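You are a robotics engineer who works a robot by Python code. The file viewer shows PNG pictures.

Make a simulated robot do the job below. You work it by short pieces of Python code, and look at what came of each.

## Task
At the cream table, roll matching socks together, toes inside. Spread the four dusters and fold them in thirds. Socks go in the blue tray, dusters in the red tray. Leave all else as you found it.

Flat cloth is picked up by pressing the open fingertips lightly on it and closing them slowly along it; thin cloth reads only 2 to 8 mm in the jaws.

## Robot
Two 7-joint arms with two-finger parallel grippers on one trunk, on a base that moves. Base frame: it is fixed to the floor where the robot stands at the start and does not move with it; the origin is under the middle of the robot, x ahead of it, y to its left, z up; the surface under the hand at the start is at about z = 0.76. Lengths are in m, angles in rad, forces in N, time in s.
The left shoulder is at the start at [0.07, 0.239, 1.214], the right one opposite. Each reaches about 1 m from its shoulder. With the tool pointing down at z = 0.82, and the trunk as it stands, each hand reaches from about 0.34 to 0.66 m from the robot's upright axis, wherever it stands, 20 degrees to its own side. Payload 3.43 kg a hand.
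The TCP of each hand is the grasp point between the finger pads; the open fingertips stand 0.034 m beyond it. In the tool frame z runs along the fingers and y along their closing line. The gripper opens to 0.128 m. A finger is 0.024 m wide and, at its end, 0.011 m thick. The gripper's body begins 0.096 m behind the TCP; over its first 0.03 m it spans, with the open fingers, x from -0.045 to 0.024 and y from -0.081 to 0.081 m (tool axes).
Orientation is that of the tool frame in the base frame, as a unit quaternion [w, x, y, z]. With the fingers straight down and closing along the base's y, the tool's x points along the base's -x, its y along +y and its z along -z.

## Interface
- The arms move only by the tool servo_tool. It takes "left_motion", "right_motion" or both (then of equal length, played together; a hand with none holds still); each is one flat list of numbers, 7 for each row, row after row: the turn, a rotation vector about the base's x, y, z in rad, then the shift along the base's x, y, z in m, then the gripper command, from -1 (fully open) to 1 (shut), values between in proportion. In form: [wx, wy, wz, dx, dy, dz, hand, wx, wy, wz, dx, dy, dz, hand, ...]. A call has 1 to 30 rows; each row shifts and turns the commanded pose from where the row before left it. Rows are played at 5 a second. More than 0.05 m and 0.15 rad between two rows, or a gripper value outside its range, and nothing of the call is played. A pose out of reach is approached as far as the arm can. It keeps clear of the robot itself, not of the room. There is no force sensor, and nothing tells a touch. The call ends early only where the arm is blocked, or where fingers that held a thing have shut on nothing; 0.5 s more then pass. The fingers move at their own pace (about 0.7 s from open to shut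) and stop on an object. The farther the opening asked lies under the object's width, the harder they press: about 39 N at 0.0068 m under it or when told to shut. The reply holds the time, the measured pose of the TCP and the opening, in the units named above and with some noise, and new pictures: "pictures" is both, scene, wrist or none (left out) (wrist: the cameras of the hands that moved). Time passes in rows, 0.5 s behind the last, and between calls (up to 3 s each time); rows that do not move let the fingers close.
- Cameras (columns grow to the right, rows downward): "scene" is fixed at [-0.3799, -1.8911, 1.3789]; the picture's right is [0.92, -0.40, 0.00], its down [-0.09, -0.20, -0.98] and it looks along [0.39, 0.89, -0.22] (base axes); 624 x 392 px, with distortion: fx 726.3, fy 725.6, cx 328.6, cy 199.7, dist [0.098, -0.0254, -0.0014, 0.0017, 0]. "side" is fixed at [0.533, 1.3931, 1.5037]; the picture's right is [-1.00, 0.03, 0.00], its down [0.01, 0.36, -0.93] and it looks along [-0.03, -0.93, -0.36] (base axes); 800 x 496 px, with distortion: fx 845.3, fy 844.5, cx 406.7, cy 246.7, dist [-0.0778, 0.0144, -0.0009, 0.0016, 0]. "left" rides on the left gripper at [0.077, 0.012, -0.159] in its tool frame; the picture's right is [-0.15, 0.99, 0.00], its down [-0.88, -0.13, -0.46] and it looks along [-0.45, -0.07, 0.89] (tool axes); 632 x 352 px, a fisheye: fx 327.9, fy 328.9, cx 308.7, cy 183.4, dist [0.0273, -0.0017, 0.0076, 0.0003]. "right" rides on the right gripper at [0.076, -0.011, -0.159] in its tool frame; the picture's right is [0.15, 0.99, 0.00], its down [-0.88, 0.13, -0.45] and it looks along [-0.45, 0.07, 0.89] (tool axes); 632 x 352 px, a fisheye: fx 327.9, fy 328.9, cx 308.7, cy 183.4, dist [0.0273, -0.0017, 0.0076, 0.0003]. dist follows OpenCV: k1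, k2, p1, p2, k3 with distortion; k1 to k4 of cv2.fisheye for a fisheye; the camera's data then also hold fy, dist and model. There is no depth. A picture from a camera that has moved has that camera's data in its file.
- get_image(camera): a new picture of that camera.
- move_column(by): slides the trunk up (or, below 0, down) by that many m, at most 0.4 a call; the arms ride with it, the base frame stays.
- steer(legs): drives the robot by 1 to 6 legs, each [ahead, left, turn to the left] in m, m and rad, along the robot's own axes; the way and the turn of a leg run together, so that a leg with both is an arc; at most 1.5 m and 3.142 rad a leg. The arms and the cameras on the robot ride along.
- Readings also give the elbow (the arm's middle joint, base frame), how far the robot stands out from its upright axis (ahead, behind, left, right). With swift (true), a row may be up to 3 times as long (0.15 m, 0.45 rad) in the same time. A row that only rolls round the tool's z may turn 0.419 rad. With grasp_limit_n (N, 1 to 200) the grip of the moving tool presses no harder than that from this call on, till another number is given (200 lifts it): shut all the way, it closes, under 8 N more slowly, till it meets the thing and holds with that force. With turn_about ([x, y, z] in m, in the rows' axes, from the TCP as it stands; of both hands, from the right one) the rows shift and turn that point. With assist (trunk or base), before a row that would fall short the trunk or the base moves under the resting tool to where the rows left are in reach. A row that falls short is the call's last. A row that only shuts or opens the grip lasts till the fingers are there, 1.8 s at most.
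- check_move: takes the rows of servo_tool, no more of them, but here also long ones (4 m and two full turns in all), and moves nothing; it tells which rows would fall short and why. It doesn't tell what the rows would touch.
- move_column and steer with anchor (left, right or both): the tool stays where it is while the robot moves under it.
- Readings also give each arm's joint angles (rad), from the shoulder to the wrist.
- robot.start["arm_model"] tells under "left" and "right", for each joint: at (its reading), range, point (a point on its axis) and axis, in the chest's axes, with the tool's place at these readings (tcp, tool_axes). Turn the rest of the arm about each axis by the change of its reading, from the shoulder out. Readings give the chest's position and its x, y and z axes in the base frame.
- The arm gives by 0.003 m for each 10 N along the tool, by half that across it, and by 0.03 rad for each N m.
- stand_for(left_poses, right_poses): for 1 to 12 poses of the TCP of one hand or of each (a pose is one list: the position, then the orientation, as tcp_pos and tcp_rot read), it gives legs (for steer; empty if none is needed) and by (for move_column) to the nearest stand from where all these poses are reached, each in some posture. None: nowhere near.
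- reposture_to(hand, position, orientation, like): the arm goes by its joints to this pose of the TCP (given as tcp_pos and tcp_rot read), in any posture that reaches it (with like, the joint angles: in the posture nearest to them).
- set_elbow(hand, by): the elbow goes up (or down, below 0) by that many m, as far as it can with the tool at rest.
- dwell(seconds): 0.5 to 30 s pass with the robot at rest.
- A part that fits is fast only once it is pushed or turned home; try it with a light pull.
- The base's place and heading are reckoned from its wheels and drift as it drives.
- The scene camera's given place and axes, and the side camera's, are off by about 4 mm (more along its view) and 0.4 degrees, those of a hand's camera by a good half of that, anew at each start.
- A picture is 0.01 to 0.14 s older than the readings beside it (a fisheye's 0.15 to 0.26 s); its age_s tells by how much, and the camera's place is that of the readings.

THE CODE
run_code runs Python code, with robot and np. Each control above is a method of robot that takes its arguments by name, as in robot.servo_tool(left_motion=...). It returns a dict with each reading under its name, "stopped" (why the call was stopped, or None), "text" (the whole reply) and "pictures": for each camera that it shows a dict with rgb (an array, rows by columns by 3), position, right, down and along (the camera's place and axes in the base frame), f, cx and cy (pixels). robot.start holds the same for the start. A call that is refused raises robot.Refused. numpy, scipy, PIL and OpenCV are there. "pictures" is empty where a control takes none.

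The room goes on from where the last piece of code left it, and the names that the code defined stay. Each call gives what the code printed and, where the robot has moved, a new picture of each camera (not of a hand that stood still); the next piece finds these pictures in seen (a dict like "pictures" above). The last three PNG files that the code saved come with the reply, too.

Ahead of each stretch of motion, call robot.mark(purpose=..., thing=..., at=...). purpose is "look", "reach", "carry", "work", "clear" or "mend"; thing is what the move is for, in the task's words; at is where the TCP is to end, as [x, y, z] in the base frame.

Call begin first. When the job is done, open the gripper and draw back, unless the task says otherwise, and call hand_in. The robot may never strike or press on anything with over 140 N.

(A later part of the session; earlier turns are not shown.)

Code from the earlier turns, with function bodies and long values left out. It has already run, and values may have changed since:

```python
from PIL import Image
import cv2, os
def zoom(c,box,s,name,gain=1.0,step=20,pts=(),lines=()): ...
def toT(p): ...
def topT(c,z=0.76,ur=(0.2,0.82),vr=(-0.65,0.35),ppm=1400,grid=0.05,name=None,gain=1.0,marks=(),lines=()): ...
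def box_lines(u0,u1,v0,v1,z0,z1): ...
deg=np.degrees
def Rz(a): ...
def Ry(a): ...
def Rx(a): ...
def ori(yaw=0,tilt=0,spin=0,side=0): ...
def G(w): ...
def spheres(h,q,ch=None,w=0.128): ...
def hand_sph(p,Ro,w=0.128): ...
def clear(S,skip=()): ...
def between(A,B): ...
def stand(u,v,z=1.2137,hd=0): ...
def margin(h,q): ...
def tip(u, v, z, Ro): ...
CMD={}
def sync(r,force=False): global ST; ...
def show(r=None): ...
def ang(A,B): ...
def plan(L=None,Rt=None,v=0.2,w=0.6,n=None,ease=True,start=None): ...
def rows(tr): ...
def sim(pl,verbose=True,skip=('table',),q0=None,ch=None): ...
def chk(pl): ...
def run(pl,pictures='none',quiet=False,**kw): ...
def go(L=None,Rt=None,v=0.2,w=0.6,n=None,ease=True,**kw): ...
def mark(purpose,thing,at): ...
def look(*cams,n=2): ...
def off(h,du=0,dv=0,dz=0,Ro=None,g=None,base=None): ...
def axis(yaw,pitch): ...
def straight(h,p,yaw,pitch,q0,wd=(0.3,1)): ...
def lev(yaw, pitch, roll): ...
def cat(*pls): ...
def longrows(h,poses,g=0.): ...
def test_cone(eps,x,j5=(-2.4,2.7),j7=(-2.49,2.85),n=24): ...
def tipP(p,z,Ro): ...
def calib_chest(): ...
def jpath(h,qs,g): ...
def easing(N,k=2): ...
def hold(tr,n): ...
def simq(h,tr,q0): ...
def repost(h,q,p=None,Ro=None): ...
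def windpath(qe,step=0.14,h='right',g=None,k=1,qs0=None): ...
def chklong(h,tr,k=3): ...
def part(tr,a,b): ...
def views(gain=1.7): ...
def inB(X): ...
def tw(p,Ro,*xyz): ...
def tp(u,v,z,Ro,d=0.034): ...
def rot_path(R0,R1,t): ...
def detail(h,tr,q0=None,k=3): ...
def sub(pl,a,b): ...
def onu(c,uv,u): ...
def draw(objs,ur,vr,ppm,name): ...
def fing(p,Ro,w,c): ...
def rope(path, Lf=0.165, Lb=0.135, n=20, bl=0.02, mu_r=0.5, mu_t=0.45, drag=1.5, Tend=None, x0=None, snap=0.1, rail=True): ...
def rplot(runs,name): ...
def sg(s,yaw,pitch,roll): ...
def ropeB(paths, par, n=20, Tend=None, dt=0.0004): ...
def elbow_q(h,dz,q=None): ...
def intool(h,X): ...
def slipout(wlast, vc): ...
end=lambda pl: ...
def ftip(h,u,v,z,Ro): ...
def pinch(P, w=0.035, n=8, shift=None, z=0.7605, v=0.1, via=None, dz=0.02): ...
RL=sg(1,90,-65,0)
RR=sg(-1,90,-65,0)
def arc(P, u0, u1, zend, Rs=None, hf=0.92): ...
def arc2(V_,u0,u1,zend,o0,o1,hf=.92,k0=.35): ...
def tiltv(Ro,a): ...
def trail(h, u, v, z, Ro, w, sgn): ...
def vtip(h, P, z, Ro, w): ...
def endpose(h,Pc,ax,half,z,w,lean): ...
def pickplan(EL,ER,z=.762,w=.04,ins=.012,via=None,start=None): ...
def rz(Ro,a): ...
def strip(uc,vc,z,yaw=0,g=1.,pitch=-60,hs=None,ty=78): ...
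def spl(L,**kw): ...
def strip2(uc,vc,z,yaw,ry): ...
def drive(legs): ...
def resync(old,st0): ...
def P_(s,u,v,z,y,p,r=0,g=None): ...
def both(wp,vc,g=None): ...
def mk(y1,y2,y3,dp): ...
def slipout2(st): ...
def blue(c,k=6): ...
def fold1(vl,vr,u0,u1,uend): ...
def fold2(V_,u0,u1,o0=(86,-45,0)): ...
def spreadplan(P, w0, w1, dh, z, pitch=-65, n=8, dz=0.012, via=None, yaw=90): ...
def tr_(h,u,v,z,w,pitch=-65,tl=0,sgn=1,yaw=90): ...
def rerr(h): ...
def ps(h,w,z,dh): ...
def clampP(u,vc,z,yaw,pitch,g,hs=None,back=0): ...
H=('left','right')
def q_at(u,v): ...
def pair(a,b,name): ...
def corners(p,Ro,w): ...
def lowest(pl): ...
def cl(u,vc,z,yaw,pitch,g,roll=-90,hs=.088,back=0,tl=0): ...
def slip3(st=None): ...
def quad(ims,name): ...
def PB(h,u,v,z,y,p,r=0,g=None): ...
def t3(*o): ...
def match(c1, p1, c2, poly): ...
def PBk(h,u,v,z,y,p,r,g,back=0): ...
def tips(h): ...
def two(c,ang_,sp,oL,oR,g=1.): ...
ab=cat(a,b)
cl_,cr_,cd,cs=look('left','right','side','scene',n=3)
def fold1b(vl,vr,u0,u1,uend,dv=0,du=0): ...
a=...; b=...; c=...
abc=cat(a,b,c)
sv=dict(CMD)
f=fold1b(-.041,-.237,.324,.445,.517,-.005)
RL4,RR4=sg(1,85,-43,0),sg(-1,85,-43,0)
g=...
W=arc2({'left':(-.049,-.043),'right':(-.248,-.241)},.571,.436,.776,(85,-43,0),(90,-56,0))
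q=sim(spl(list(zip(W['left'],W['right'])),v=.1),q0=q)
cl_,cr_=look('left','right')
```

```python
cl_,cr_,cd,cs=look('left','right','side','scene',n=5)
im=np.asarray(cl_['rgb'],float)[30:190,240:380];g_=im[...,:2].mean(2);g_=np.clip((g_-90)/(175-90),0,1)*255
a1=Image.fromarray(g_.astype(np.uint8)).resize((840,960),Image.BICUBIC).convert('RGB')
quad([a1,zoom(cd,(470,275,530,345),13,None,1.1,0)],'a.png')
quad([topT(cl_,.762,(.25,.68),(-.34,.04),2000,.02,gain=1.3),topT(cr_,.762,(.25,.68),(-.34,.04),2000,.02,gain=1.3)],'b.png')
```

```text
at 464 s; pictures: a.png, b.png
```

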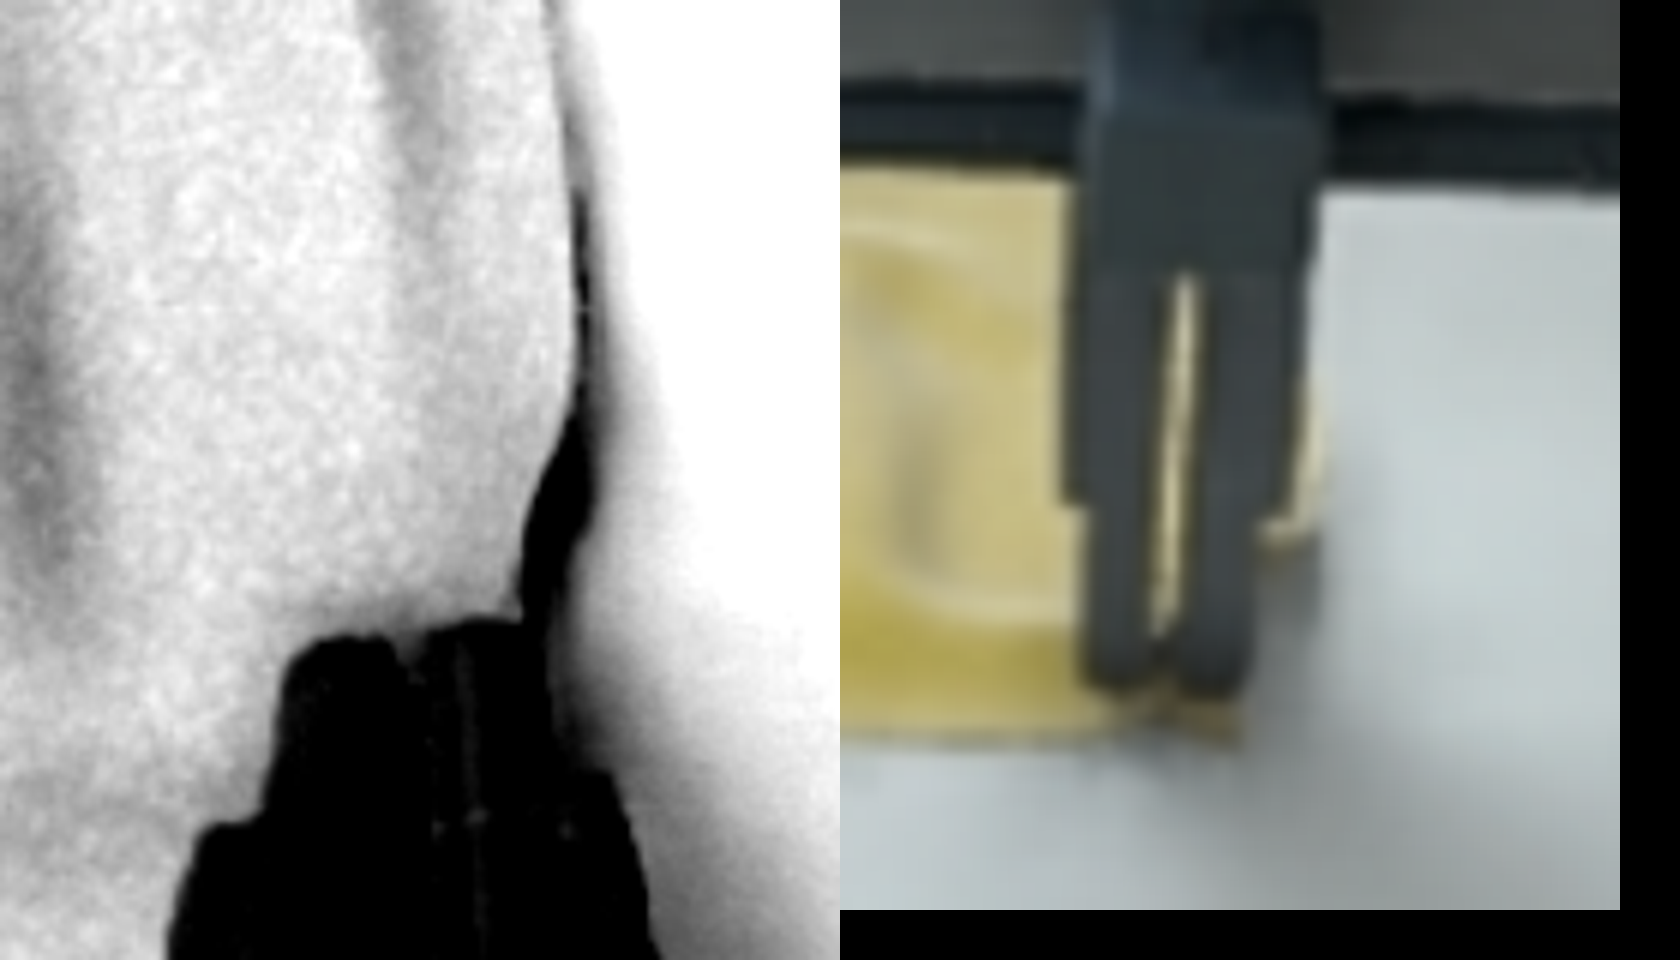

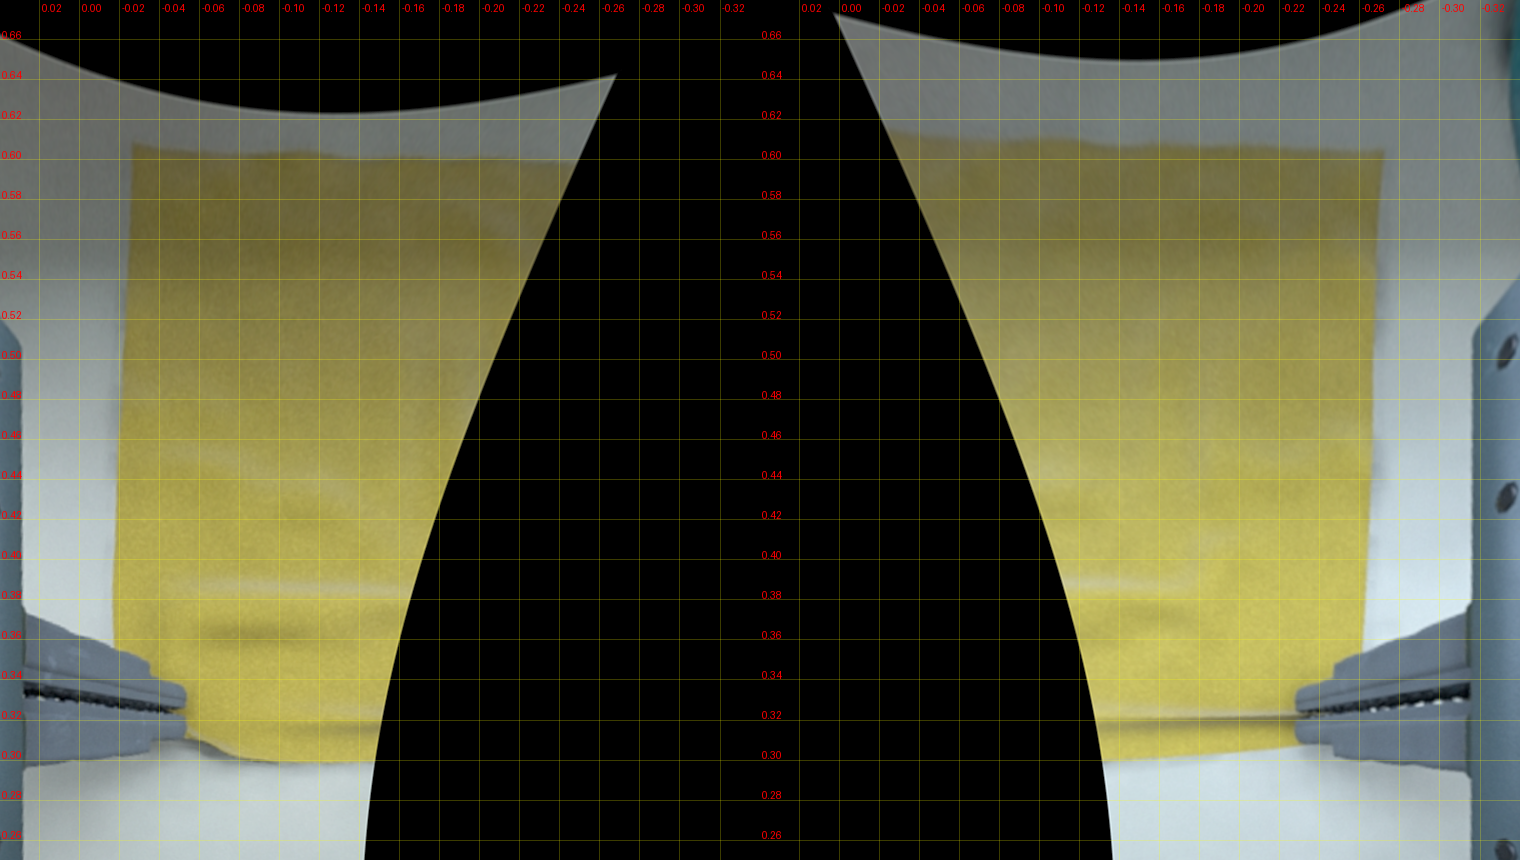

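```python
f=fold1b(-.041,-.237,.324,.445,.515,-.005)
mark('work','yellow duster',end(f[0])['left'][0])
run(f[0])
cl_,cr_,cd=look('left','right','side',n=3)
quad([topT(cl_,.765,(.32,.64),(-.32,.02),2300,.02,gain=1.3),topT(cr_,.765,(.32,.64),(-.32,.02),2300,.02,gain=1.3)],'a.png');zoom(cd,(340,250,540,350),5,'b.png',1.2,0);
```

```text
t 466.5 stopped None chest [-0.138 -0.277  1.214]
left [ 0.4448 -0.032   0.8056] err [-0.5 -0.1  1.3] rot 0.2 w 0.0023 q [ 1.41  0.91 -1.86  1.7  -1.37  0.86 -0.91] el [0.21 0.28 1.16] (0.07, 'wrist', 'shelf')
right [ 0.445  -0.2556  0.8057] err [-0.5 -1.1  1.4] rot 0.5 w 0.0026 q [ 1.06  0.39 -1.34  1.65 -1.88  1.22 -0.42] el [ 0.28 -0.66  1.02] (0.07, 'wrist', 'shelf')
at 466 s; pictures: scene, right, left, side, a.png, b.png
```

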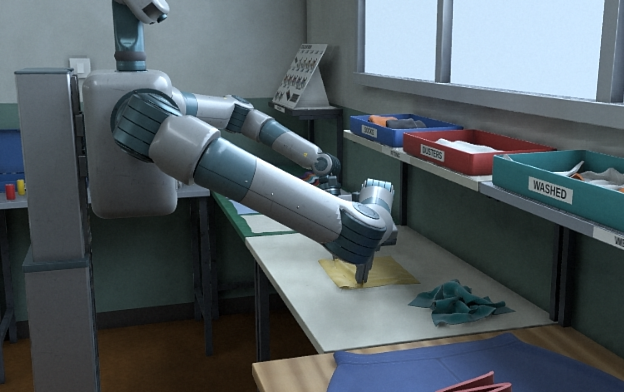

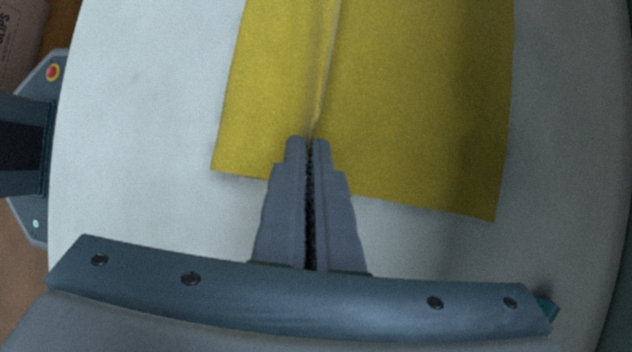

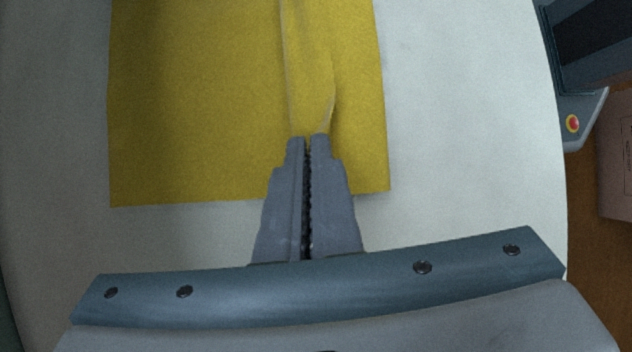

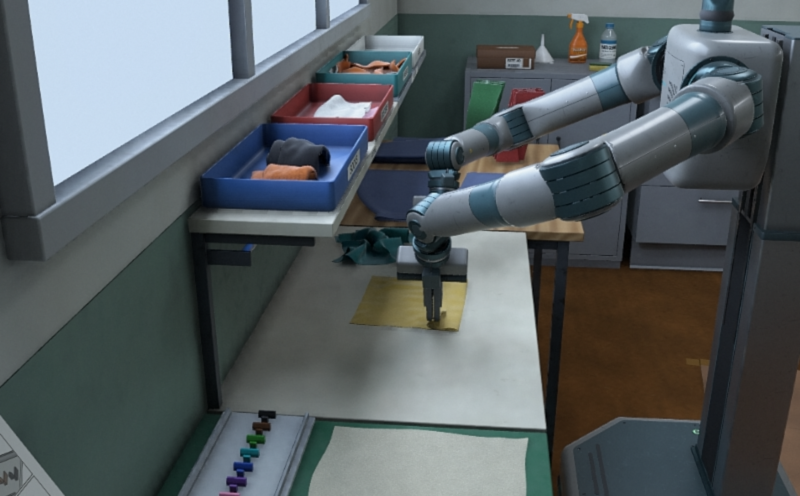

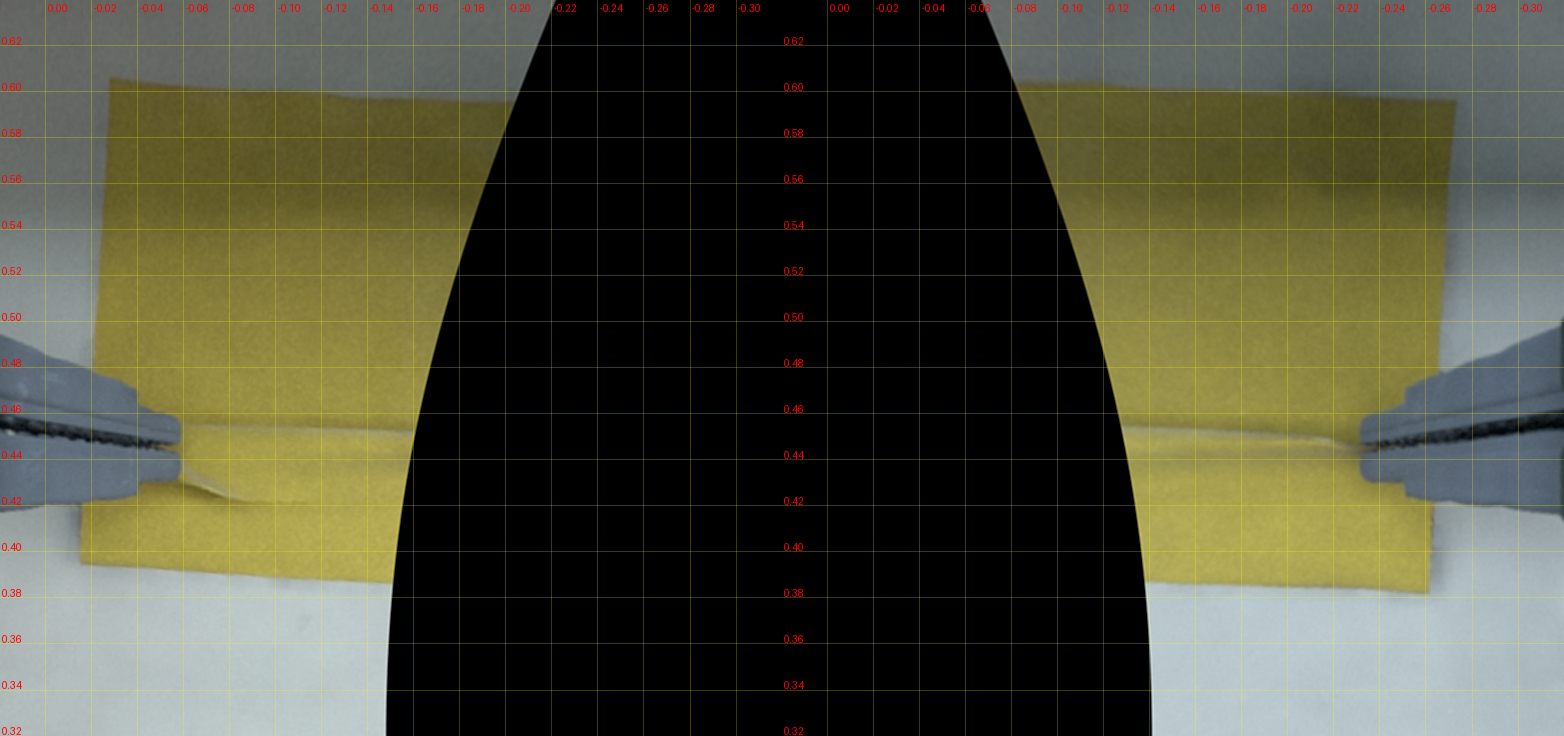

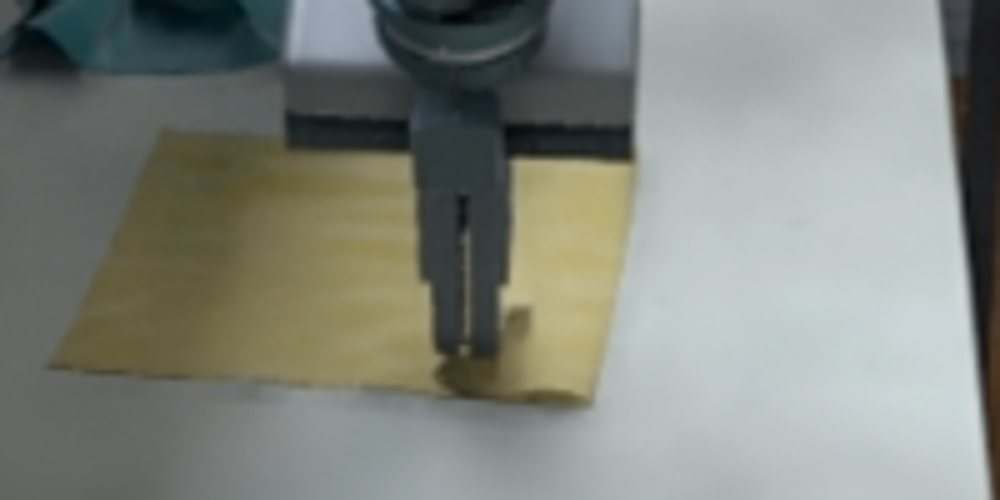

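```python
a=plan([off('left')],[off('right',du=.010)],n=2,ease=False)
b=plan(*[[off(h,g=G(.04),base=end(a)[h])] for h in H],n=3,ease=False,start=end(a))
W=[]
for h,s,v,u1 in(('left',1,-.05,.445),('right',-1,-.238,.455)):
    R1=sg(s,90,-65,0);R2=sg(s,87,-52,0)
    W.append([(ftip(h,u1+.002,v,.7664,R1),R1,G(.04)),(ftip(h,u1+.038,v,.766,R1),R1,G(.036)),(ftip(h,.517,v,.7658,R2),R2,G(.033))])
c=plan(*W,v=.07,start=end(b))
sim(cat(a,b,c));run(cat(a,b,c))
cl_,cr_,cd=look('left','right','side',n=3)
quad([topT(cl_,.763,(.32,.64),(-.32,.02),2300,.02,gain=1.3),topT(cr_,.763,(.32,.64),(-.32,.02),2300,.02,gain=1.3)],'a.png');zoom(cd,(340,250,540,350),5,'b.png',1.2,0);
```

```text
rows 12 worst {'left': (0.033, 'wrist', 'shelf', 10), 'right': (0.026, 'wrist', 'shelf', 9)} between (0.156, 'cam', 'cam', 6) {'left': array([ 1.24,  0.83, -1.66,  1.34, -1.03,  0.91, -1.32]), 'right': array([ 0.99,  0.37, -1.2 ,  1.37, -1.69,  1.06, -0.75])}
t 474.6 stopped None chest [-0.138 -0.277  1.214]
left [ 0.5159 -0.0288  0.8   ] err [-0.3 -0.4  1.6] rot 0.4 w 0.0343 q [ 1.25  0.84 -1.66  1.37 -1.04  0.9  -1.3 ] el [0.22 0.26 1.11] (0.036, 'wrist', 'shelf')
right [ 0.5164 -0.2592  0.7998] err [ 0.  -1.6  1.4] rot 0.4 w 0.0335 q [ 0.99  0.39 -1.21  1.4  -1.7   1.05 -0.72] el [ 0.27 -0.65  1.  ] (0.037, 'wrist', 'shelf')
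at 475 s; pictures: scene, right, left, side, a.png, b.png
```

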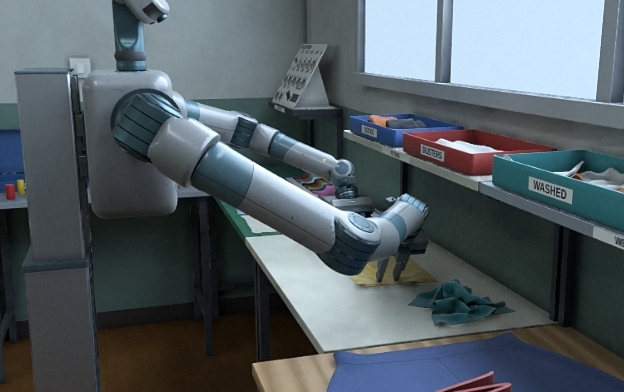

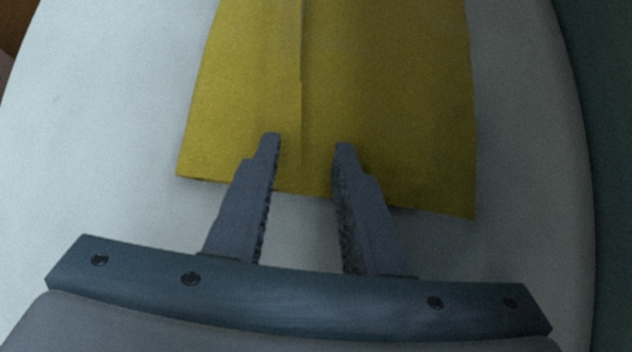

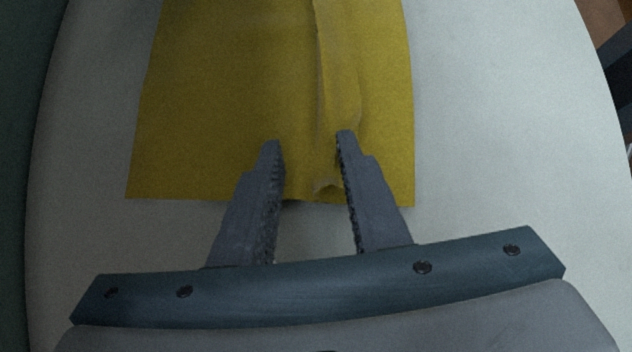

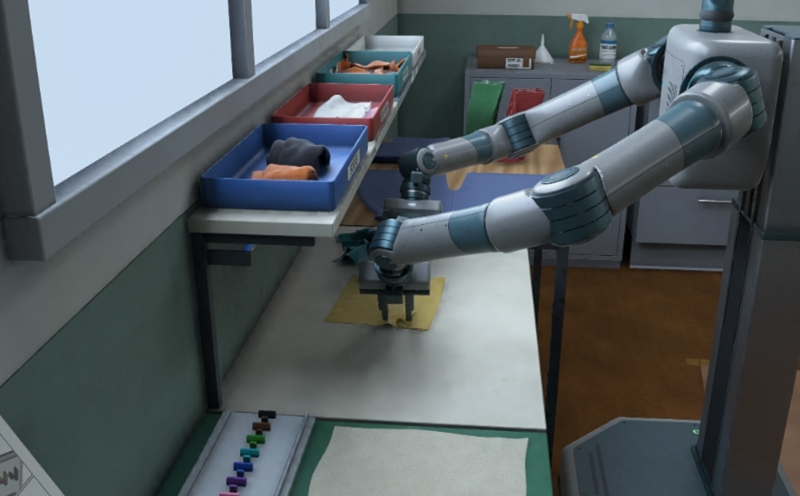

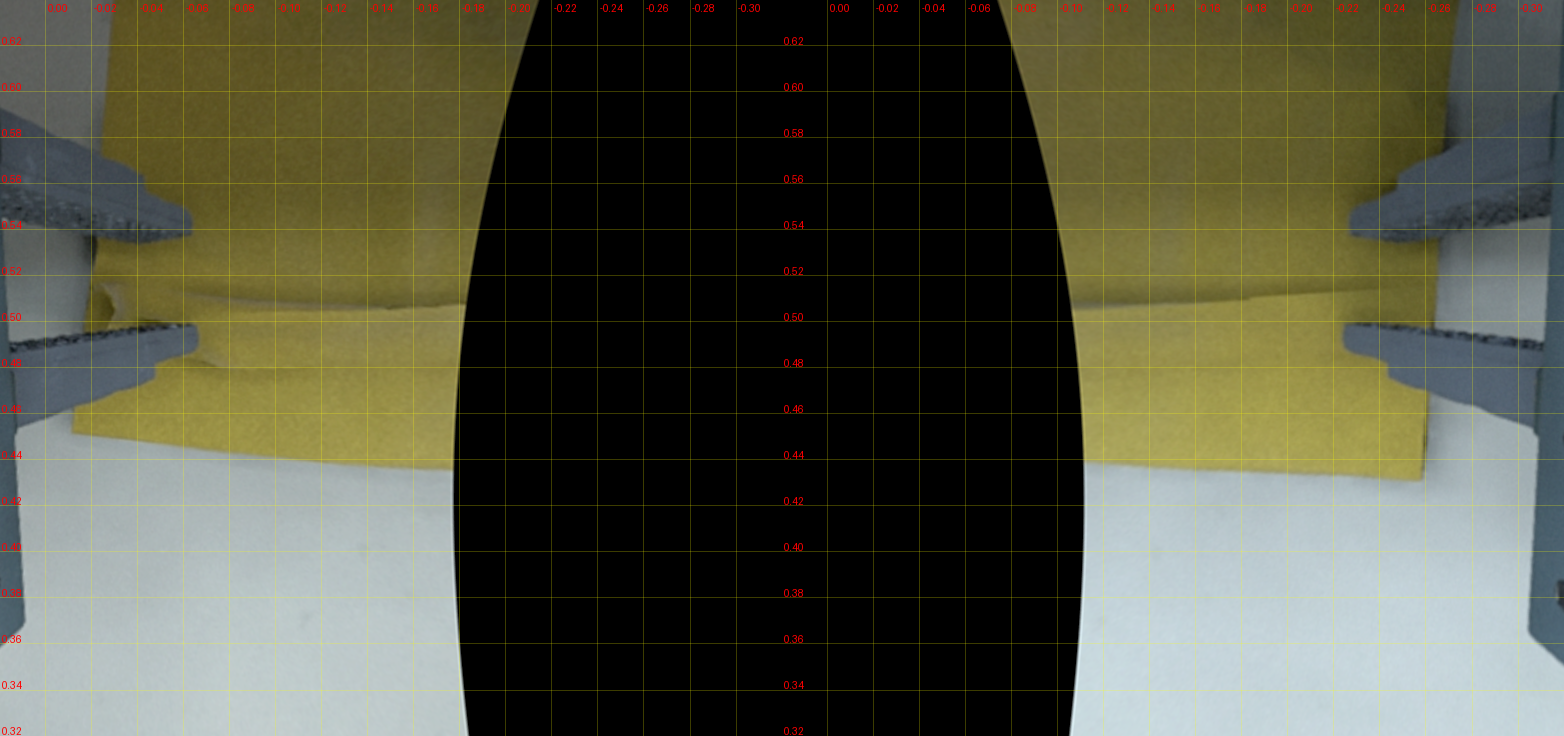

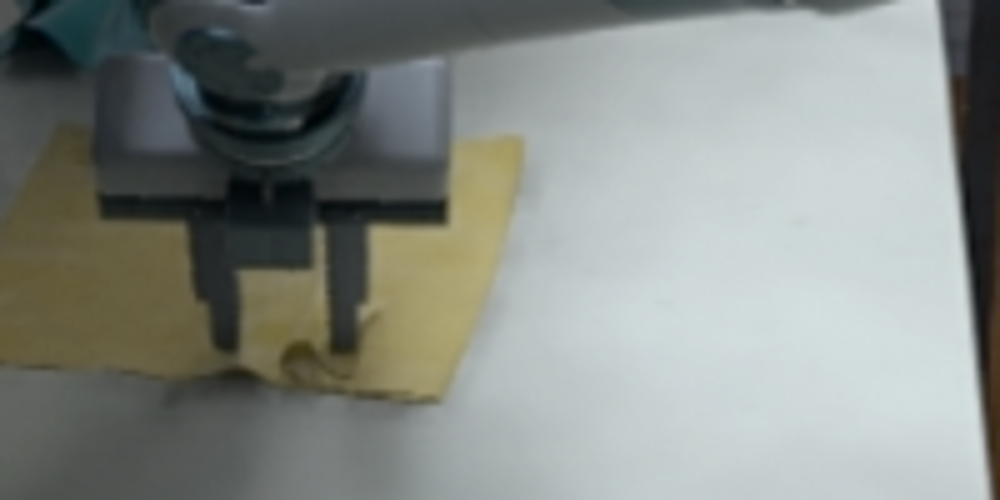

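```python
cl_,cr_,cd,cs=look('left','right','side','scene',n=8)
def contrast(im,lo=2,hi=98,sig=25):
    x=np.asarray(im,float)[...,:2].mean(2).astype(np.float32);b=cv2.GaussianBlur(x,(0,0),sig);y=np.clip(128+900*(x/b-1),0,255)
    return Image.fromarray(y.astype(np.uint8)).convert('RGB')
A=topT(cl_,.764,(.41,.68),(-.30,.01),2500,0);B=topT(cr_,.764,(.41,.68),(-.30,.01),2500,0)
quad([topT(cl_,.764,(.41,.68),(-.30,.01),2500,.02,gain=1.5),topT(cr_,.764,(.41,.68),(-.30,.01),2500,.02,gain=1.5),contrast(A),contrast(B)],'a.png')
quad([zoom(cl_,(250,100,430,230),4.5,None,1.7,0),zoom(cr_,(160,100,340,230),4.5,None,1.7,0),zoom(cd,(370,300,450,345),10,None,1.4,0),zoom(cs,(345,255,425,300),10,None,1.4,0)],'b.png')
```

```text
code181:4: RuntimeWarning: invalid value encountered in divide
  x=np.asarray(im,float)[...,:2].mean(2).astype(np.float32);b=cv2.GaussianBlur(x,(0,0),sig);y=np.clip(128+900*(x/b-1),0,255)
code181:5: RuntimeWarning: invalid value encountered in cast
  return Image.fromarray(y.astype(np.uint8)).convert('RGB')
at 475 s; pictures: a.png, b.png
```

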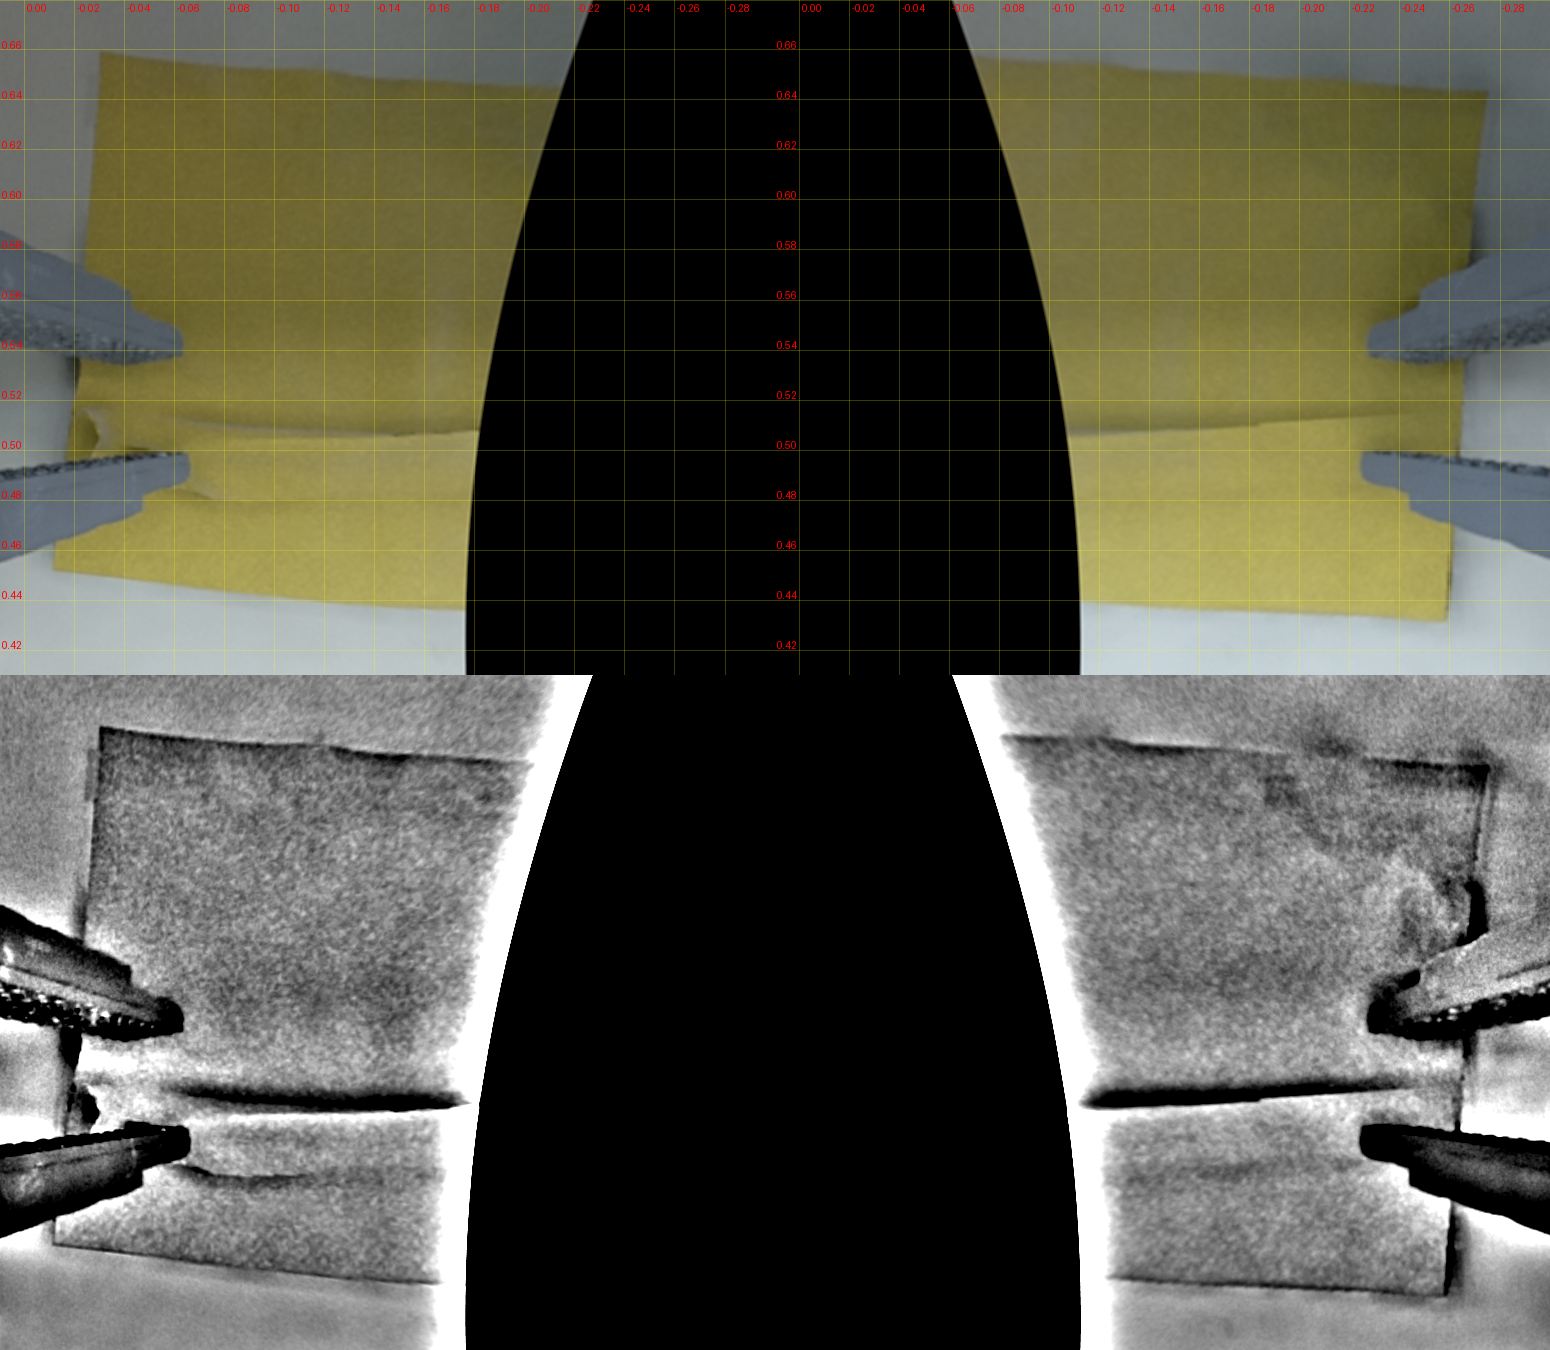

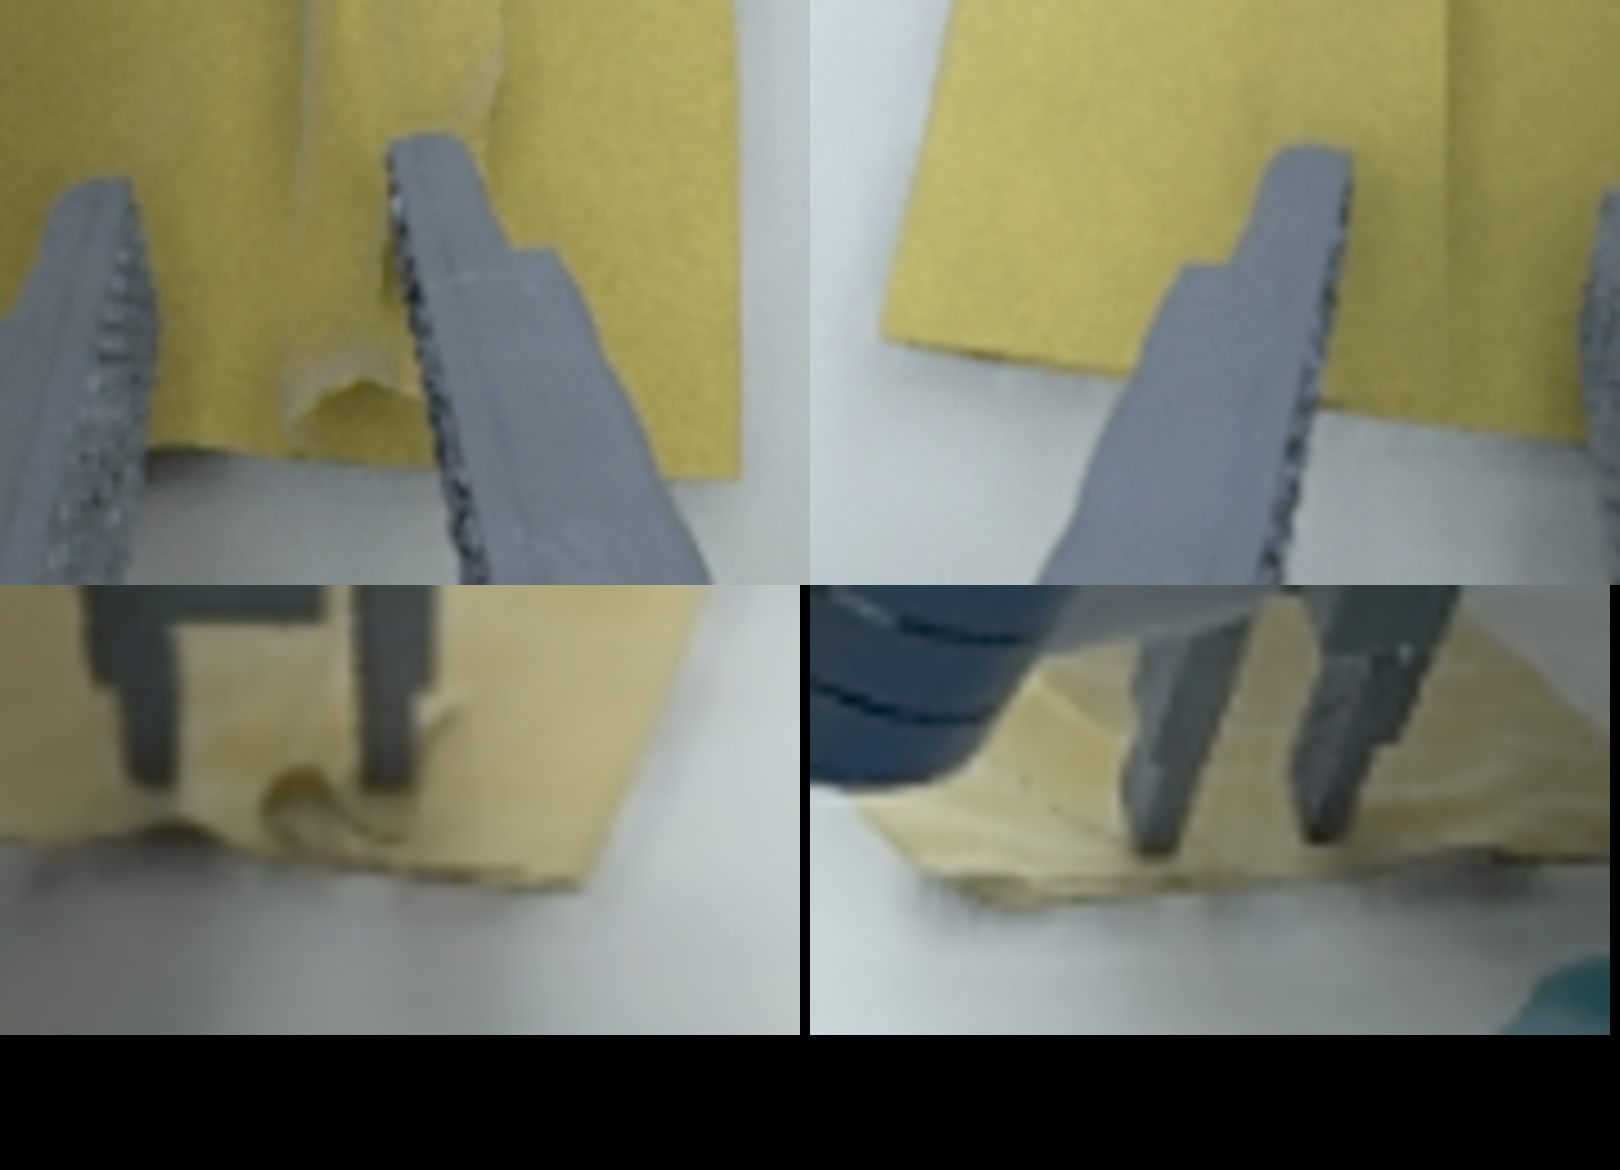

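```python
def spread2(P,W1,z,sgn,pitch=-62,n=9,dh=(.0003,.005),via=None,dz=.012):
    # the finger on side sgn stays pressed, the other one moves away and rises
    def pose(h,w,zz,d): return tr_(h,P[h][0],P[h][1],zz,w,pitch,sgn*deg(np.arctan2(d,w+.011)),sgn)
    a=plan(*[(via[h] if via else [])+[pose(h,.002,z+dz,dh[0])] for h in H],v=.1)
    b=plan(*[[pose(h,.002,z,dh[0])] for h in H],n=3,start=end(a))
    c={}
    for h in H:
        x=[pose(h,.002+(W1[h]-.002)*t,z,dh[0]+(dh[1]-dh[0])*t) for t in np.linspace(0,1,n+1)]
        c[h]=tuple(np.array([y[k] for y in x]) for k in range(3))
    return a,b,c
via={h:[off(h,dz=.013,du=-.004,g=G(.028))] for h in H}
a,b,c=spread2({'left':(.466,-.052),'right':(.465,-.236)},{'left':.067,'right':.061},.7608,-1,via=via,dz=.014)
sim(cat(a,b,c));print(lowest(cat(a,b,c))['left'])
mark('mend','yellow duster',end(c)['left'][0])
run(cat(a,b,c))
cl_,cr_,cd,cs=look('left','right','side','scene',n=6)
def views(ur,vr=(-.30,.01),z=.764,ppm=2500,name='a.png'):
    A=topT(cl_,z,ur,vr,ppm,0);B=topT(cr_,z,ur,vr,ppm,0)
    with np.errstate(all='ignore'): quad([topT(cl_,z,ur,vr,ppm,.02,gain=1.4),topT(cr_,z,ur,vr,ppm,.02,gain=1.4),contrast(A),contrast(B)],name)
views((.41,.68))
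quad([zoom(cd,(370,300,450,345),10,None,1.4,0),zoom(cs,(345,255,425,300),10,None,1.4,0)],'b.png')
```

```text
rows 17 worst {'left': (0.029, 'wrist', 'shelf', 2), 'right': (0.029, 'wrist', 'shelf', 2)} between (0.174, 'cam', 'cam', 5) {'left': array([ 1.33,  0.84, -1.77,  1.51, -1.29,  0.86, -1.09]), 'right': array([ 1.05,  0.36, -1.31,  1.48, -1.86,  1.13, -0.58])}
[0.764, 0.774, 0.777, 0.776, 0.774, 0.773, 0.77, 0.762, 0.759, 0.759, 0.759, 0.759, 0.759, 0.759, 0.759, 0.759, 0.759, 0.759]
t 478.7 stopped None chest [-0.139 -0.277  1.214]
left [ 0.4969 -0.0364  0.8002] err [-0.9 -1.   2.6] rot 0.2 w 0.0666 q [ 1.35  0.85 -1.79  1.54 -1.29  0.84 -1.08] el [0.23 0.26 1.14] (0.04, 'wrist', 'shelf')
right [ 0.4933 -0.2515  0.801 ] err [-0.6 -0.8  3.4] rot 0.5 w 0.0611 q [ 1.06  0.36 -1.31  1.5  -1.86  1.14 -0.57] el [ 0.29 -0.64  1.02] (0.042, 'wrist', 'shelf')
at 479 s; pictures: scene, right, left, side, a.png, b.png
```

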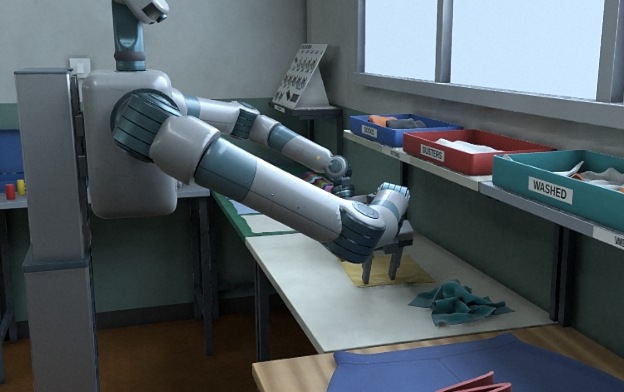

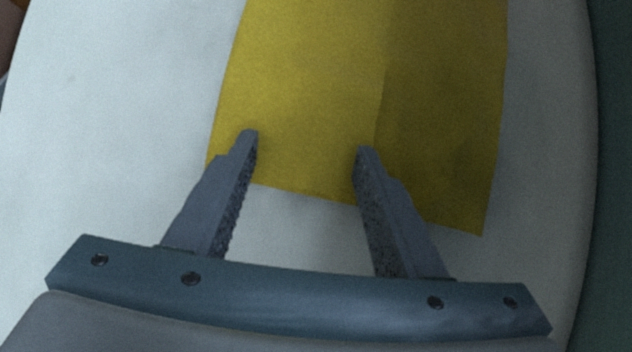

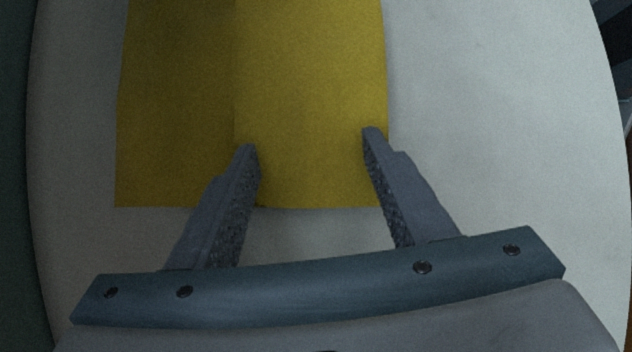

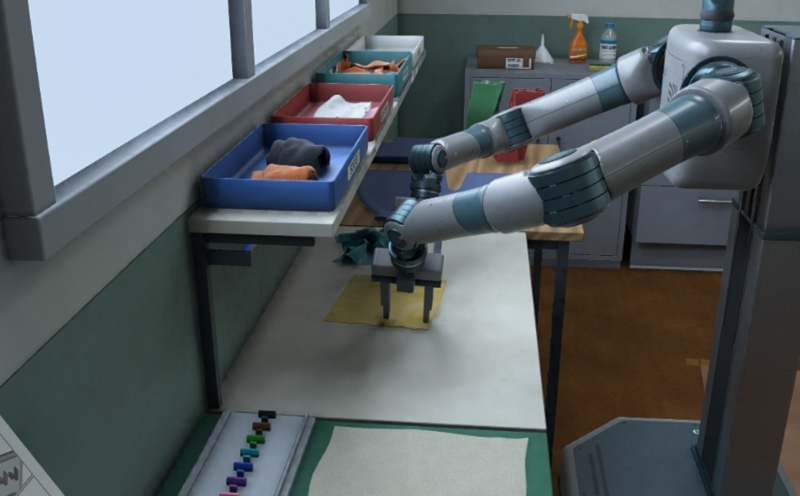

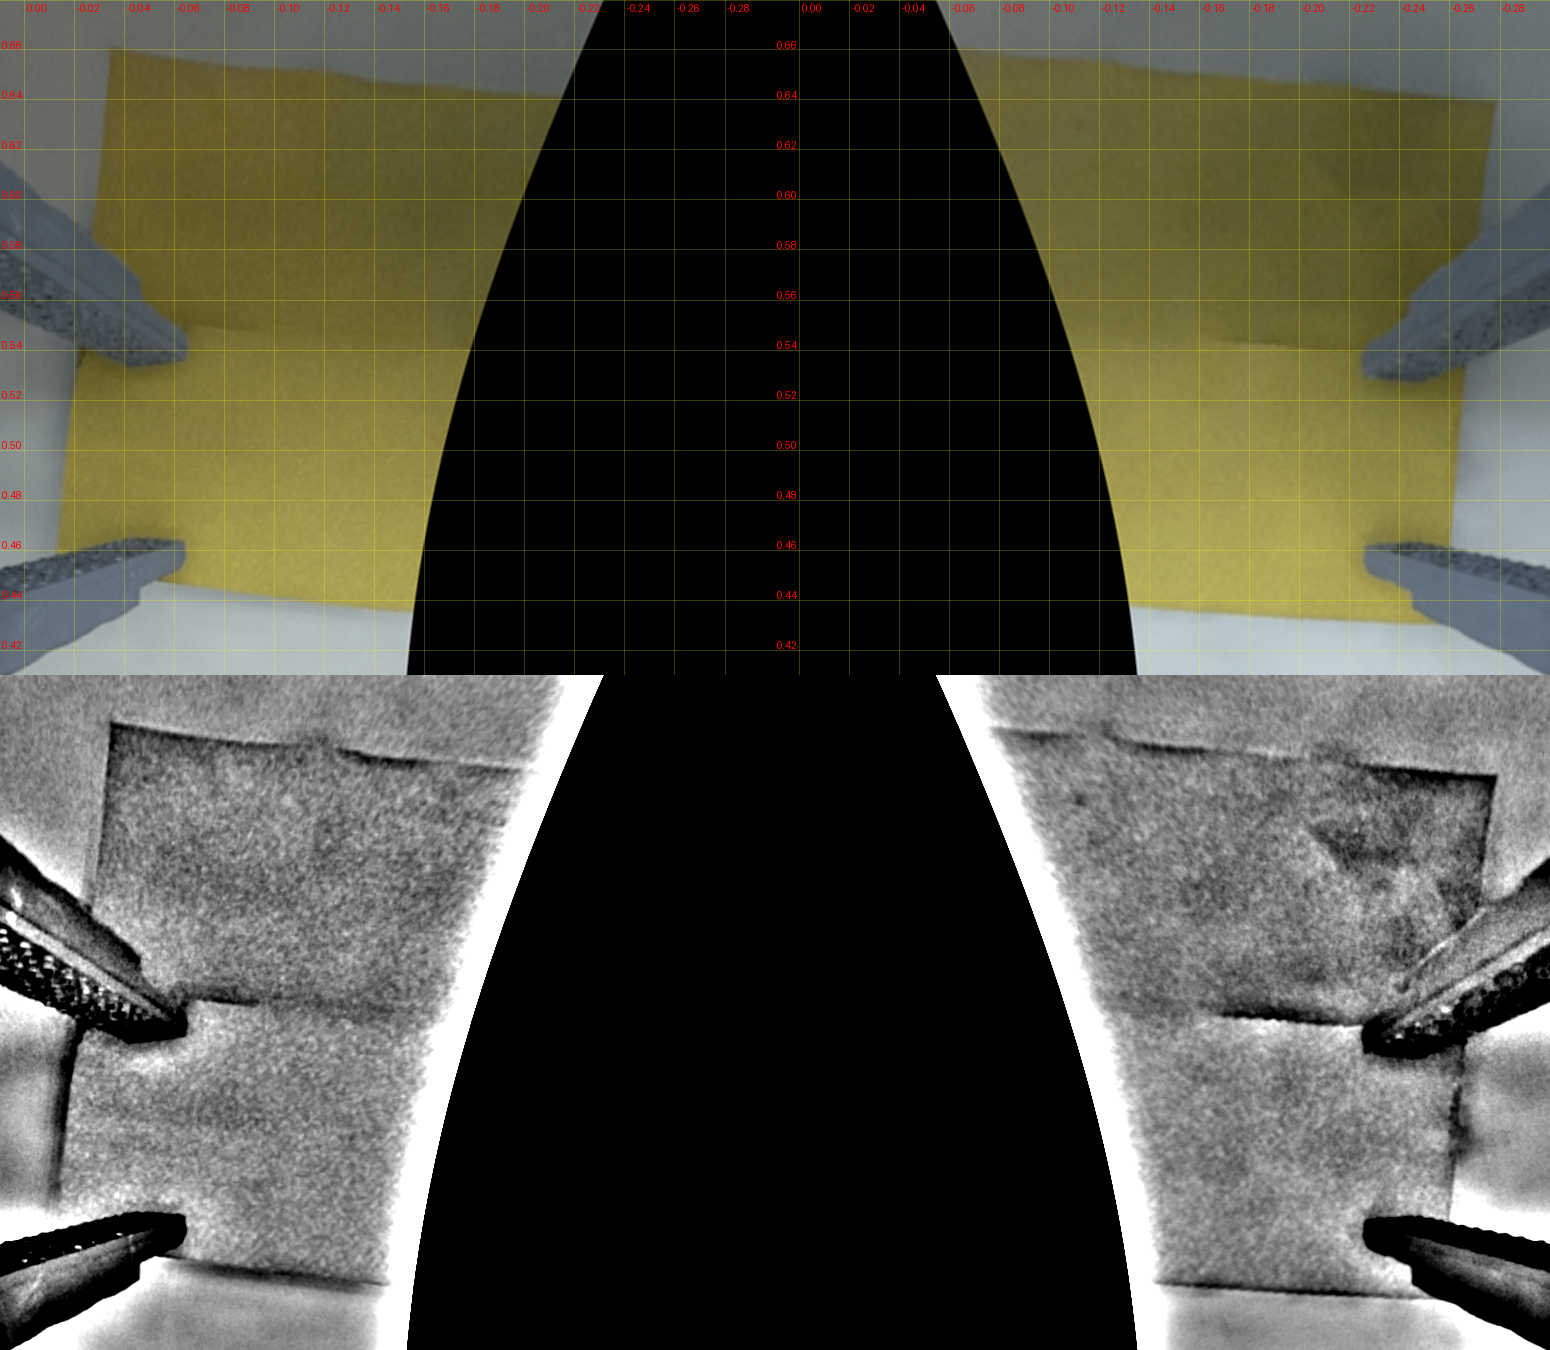

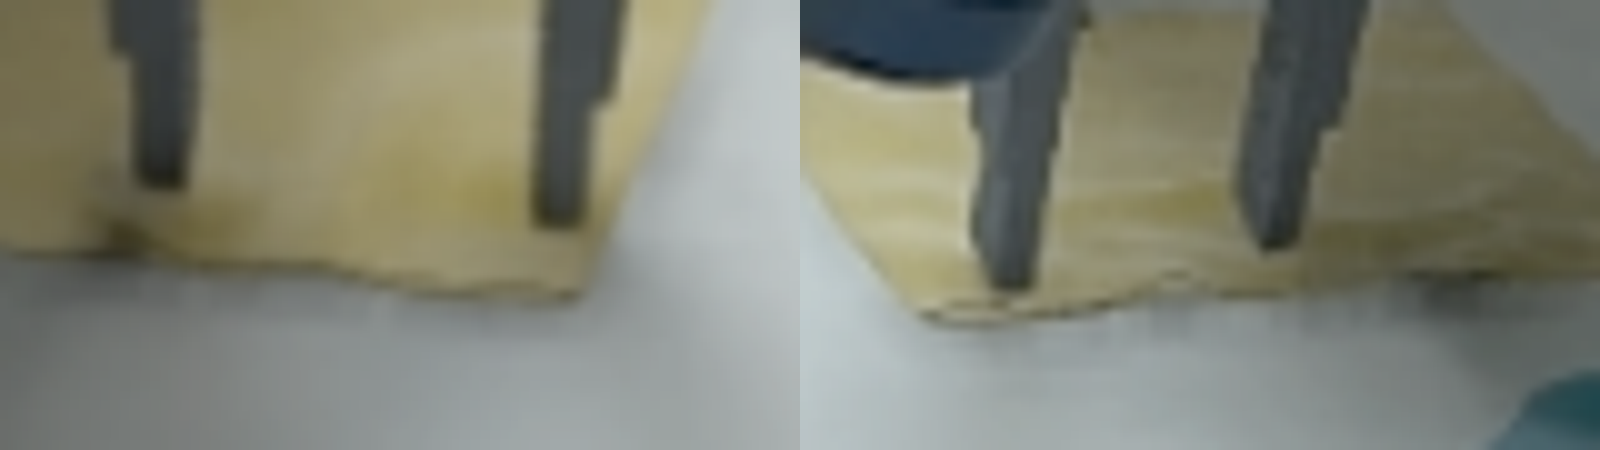

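```python
a=plan([off('left',du=-.151)],[off('right',du=-.134)],v=.11)
R62={'left':sg(1,90,-62,0),'right':sg(-1,90,-62,0)}
b=plan(*[[off(h,dz=.015,du=.004,base=end(a)[h]),(ftip(h,.40,v,.785,R62[h]),R62[h],G(.045)),(ftip(h,.478,v,.785,R62[h]),R62[h],G(.033))] for h,v in(('left',-.04),('right',-.24))],v=.15,start=end(a))
sim(cat(a,b))
mark('work','yellow duster',end(a)['left'][0]);run(a,quiet=True)
mark('reach','yellow duster',end(b)['left'][0]);run(b)
cl_,cr_,cd,cs=look('left','right','side','scene',n=5)
views((.27,.54),z=.763)
quad([zoom(cd,(400,280,540,345),6,None,1.4,0),zoom(cs,(290,245,425,300),6,None,1.4,0)],'b.png')
```

```text
rows 14 worst {'left': (0.033, 'wrist', 'shelf', 14), 'right': (0.033, 'wrist', 'shelf', 14)} between (0.174, 'cam', 'cam', 1) {'left': array([ 1.37,  0.88, -1.77,  1.55, -1.24,  0.93, -1.08]), 'right': array([ 1.06,  0.37, -1.28,  1.52, -1.8 ,  1.2 , -0.55])}
t 482.6 stopped None chest [-0.138 -0.277  1.214]
left [ 0.4774 -0.0234  0.8203] err [-0.9 -0.1  1.2] rot 0.4 w 0.0325 q [ 1.4   0.89 -1.81  1.58 -1.23  0.9  -1.07] el [0.22 0.27 1.16] (0.037, 'wrist', 'shelf')
right [ 0.4788 -0.2565  0.8205] err [ 0.3 -1.9  1.4] rot 0.3 w 0.0325 q [ 1.08  0.39 -1.31  1.54 -1.79  1.19 -0.52] el [ 0.29 -0.65  1.03] (0.035, 'wrist', 'shelf')
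at 483 s; pictures: scene, right, left, side, a.png, b.png
```

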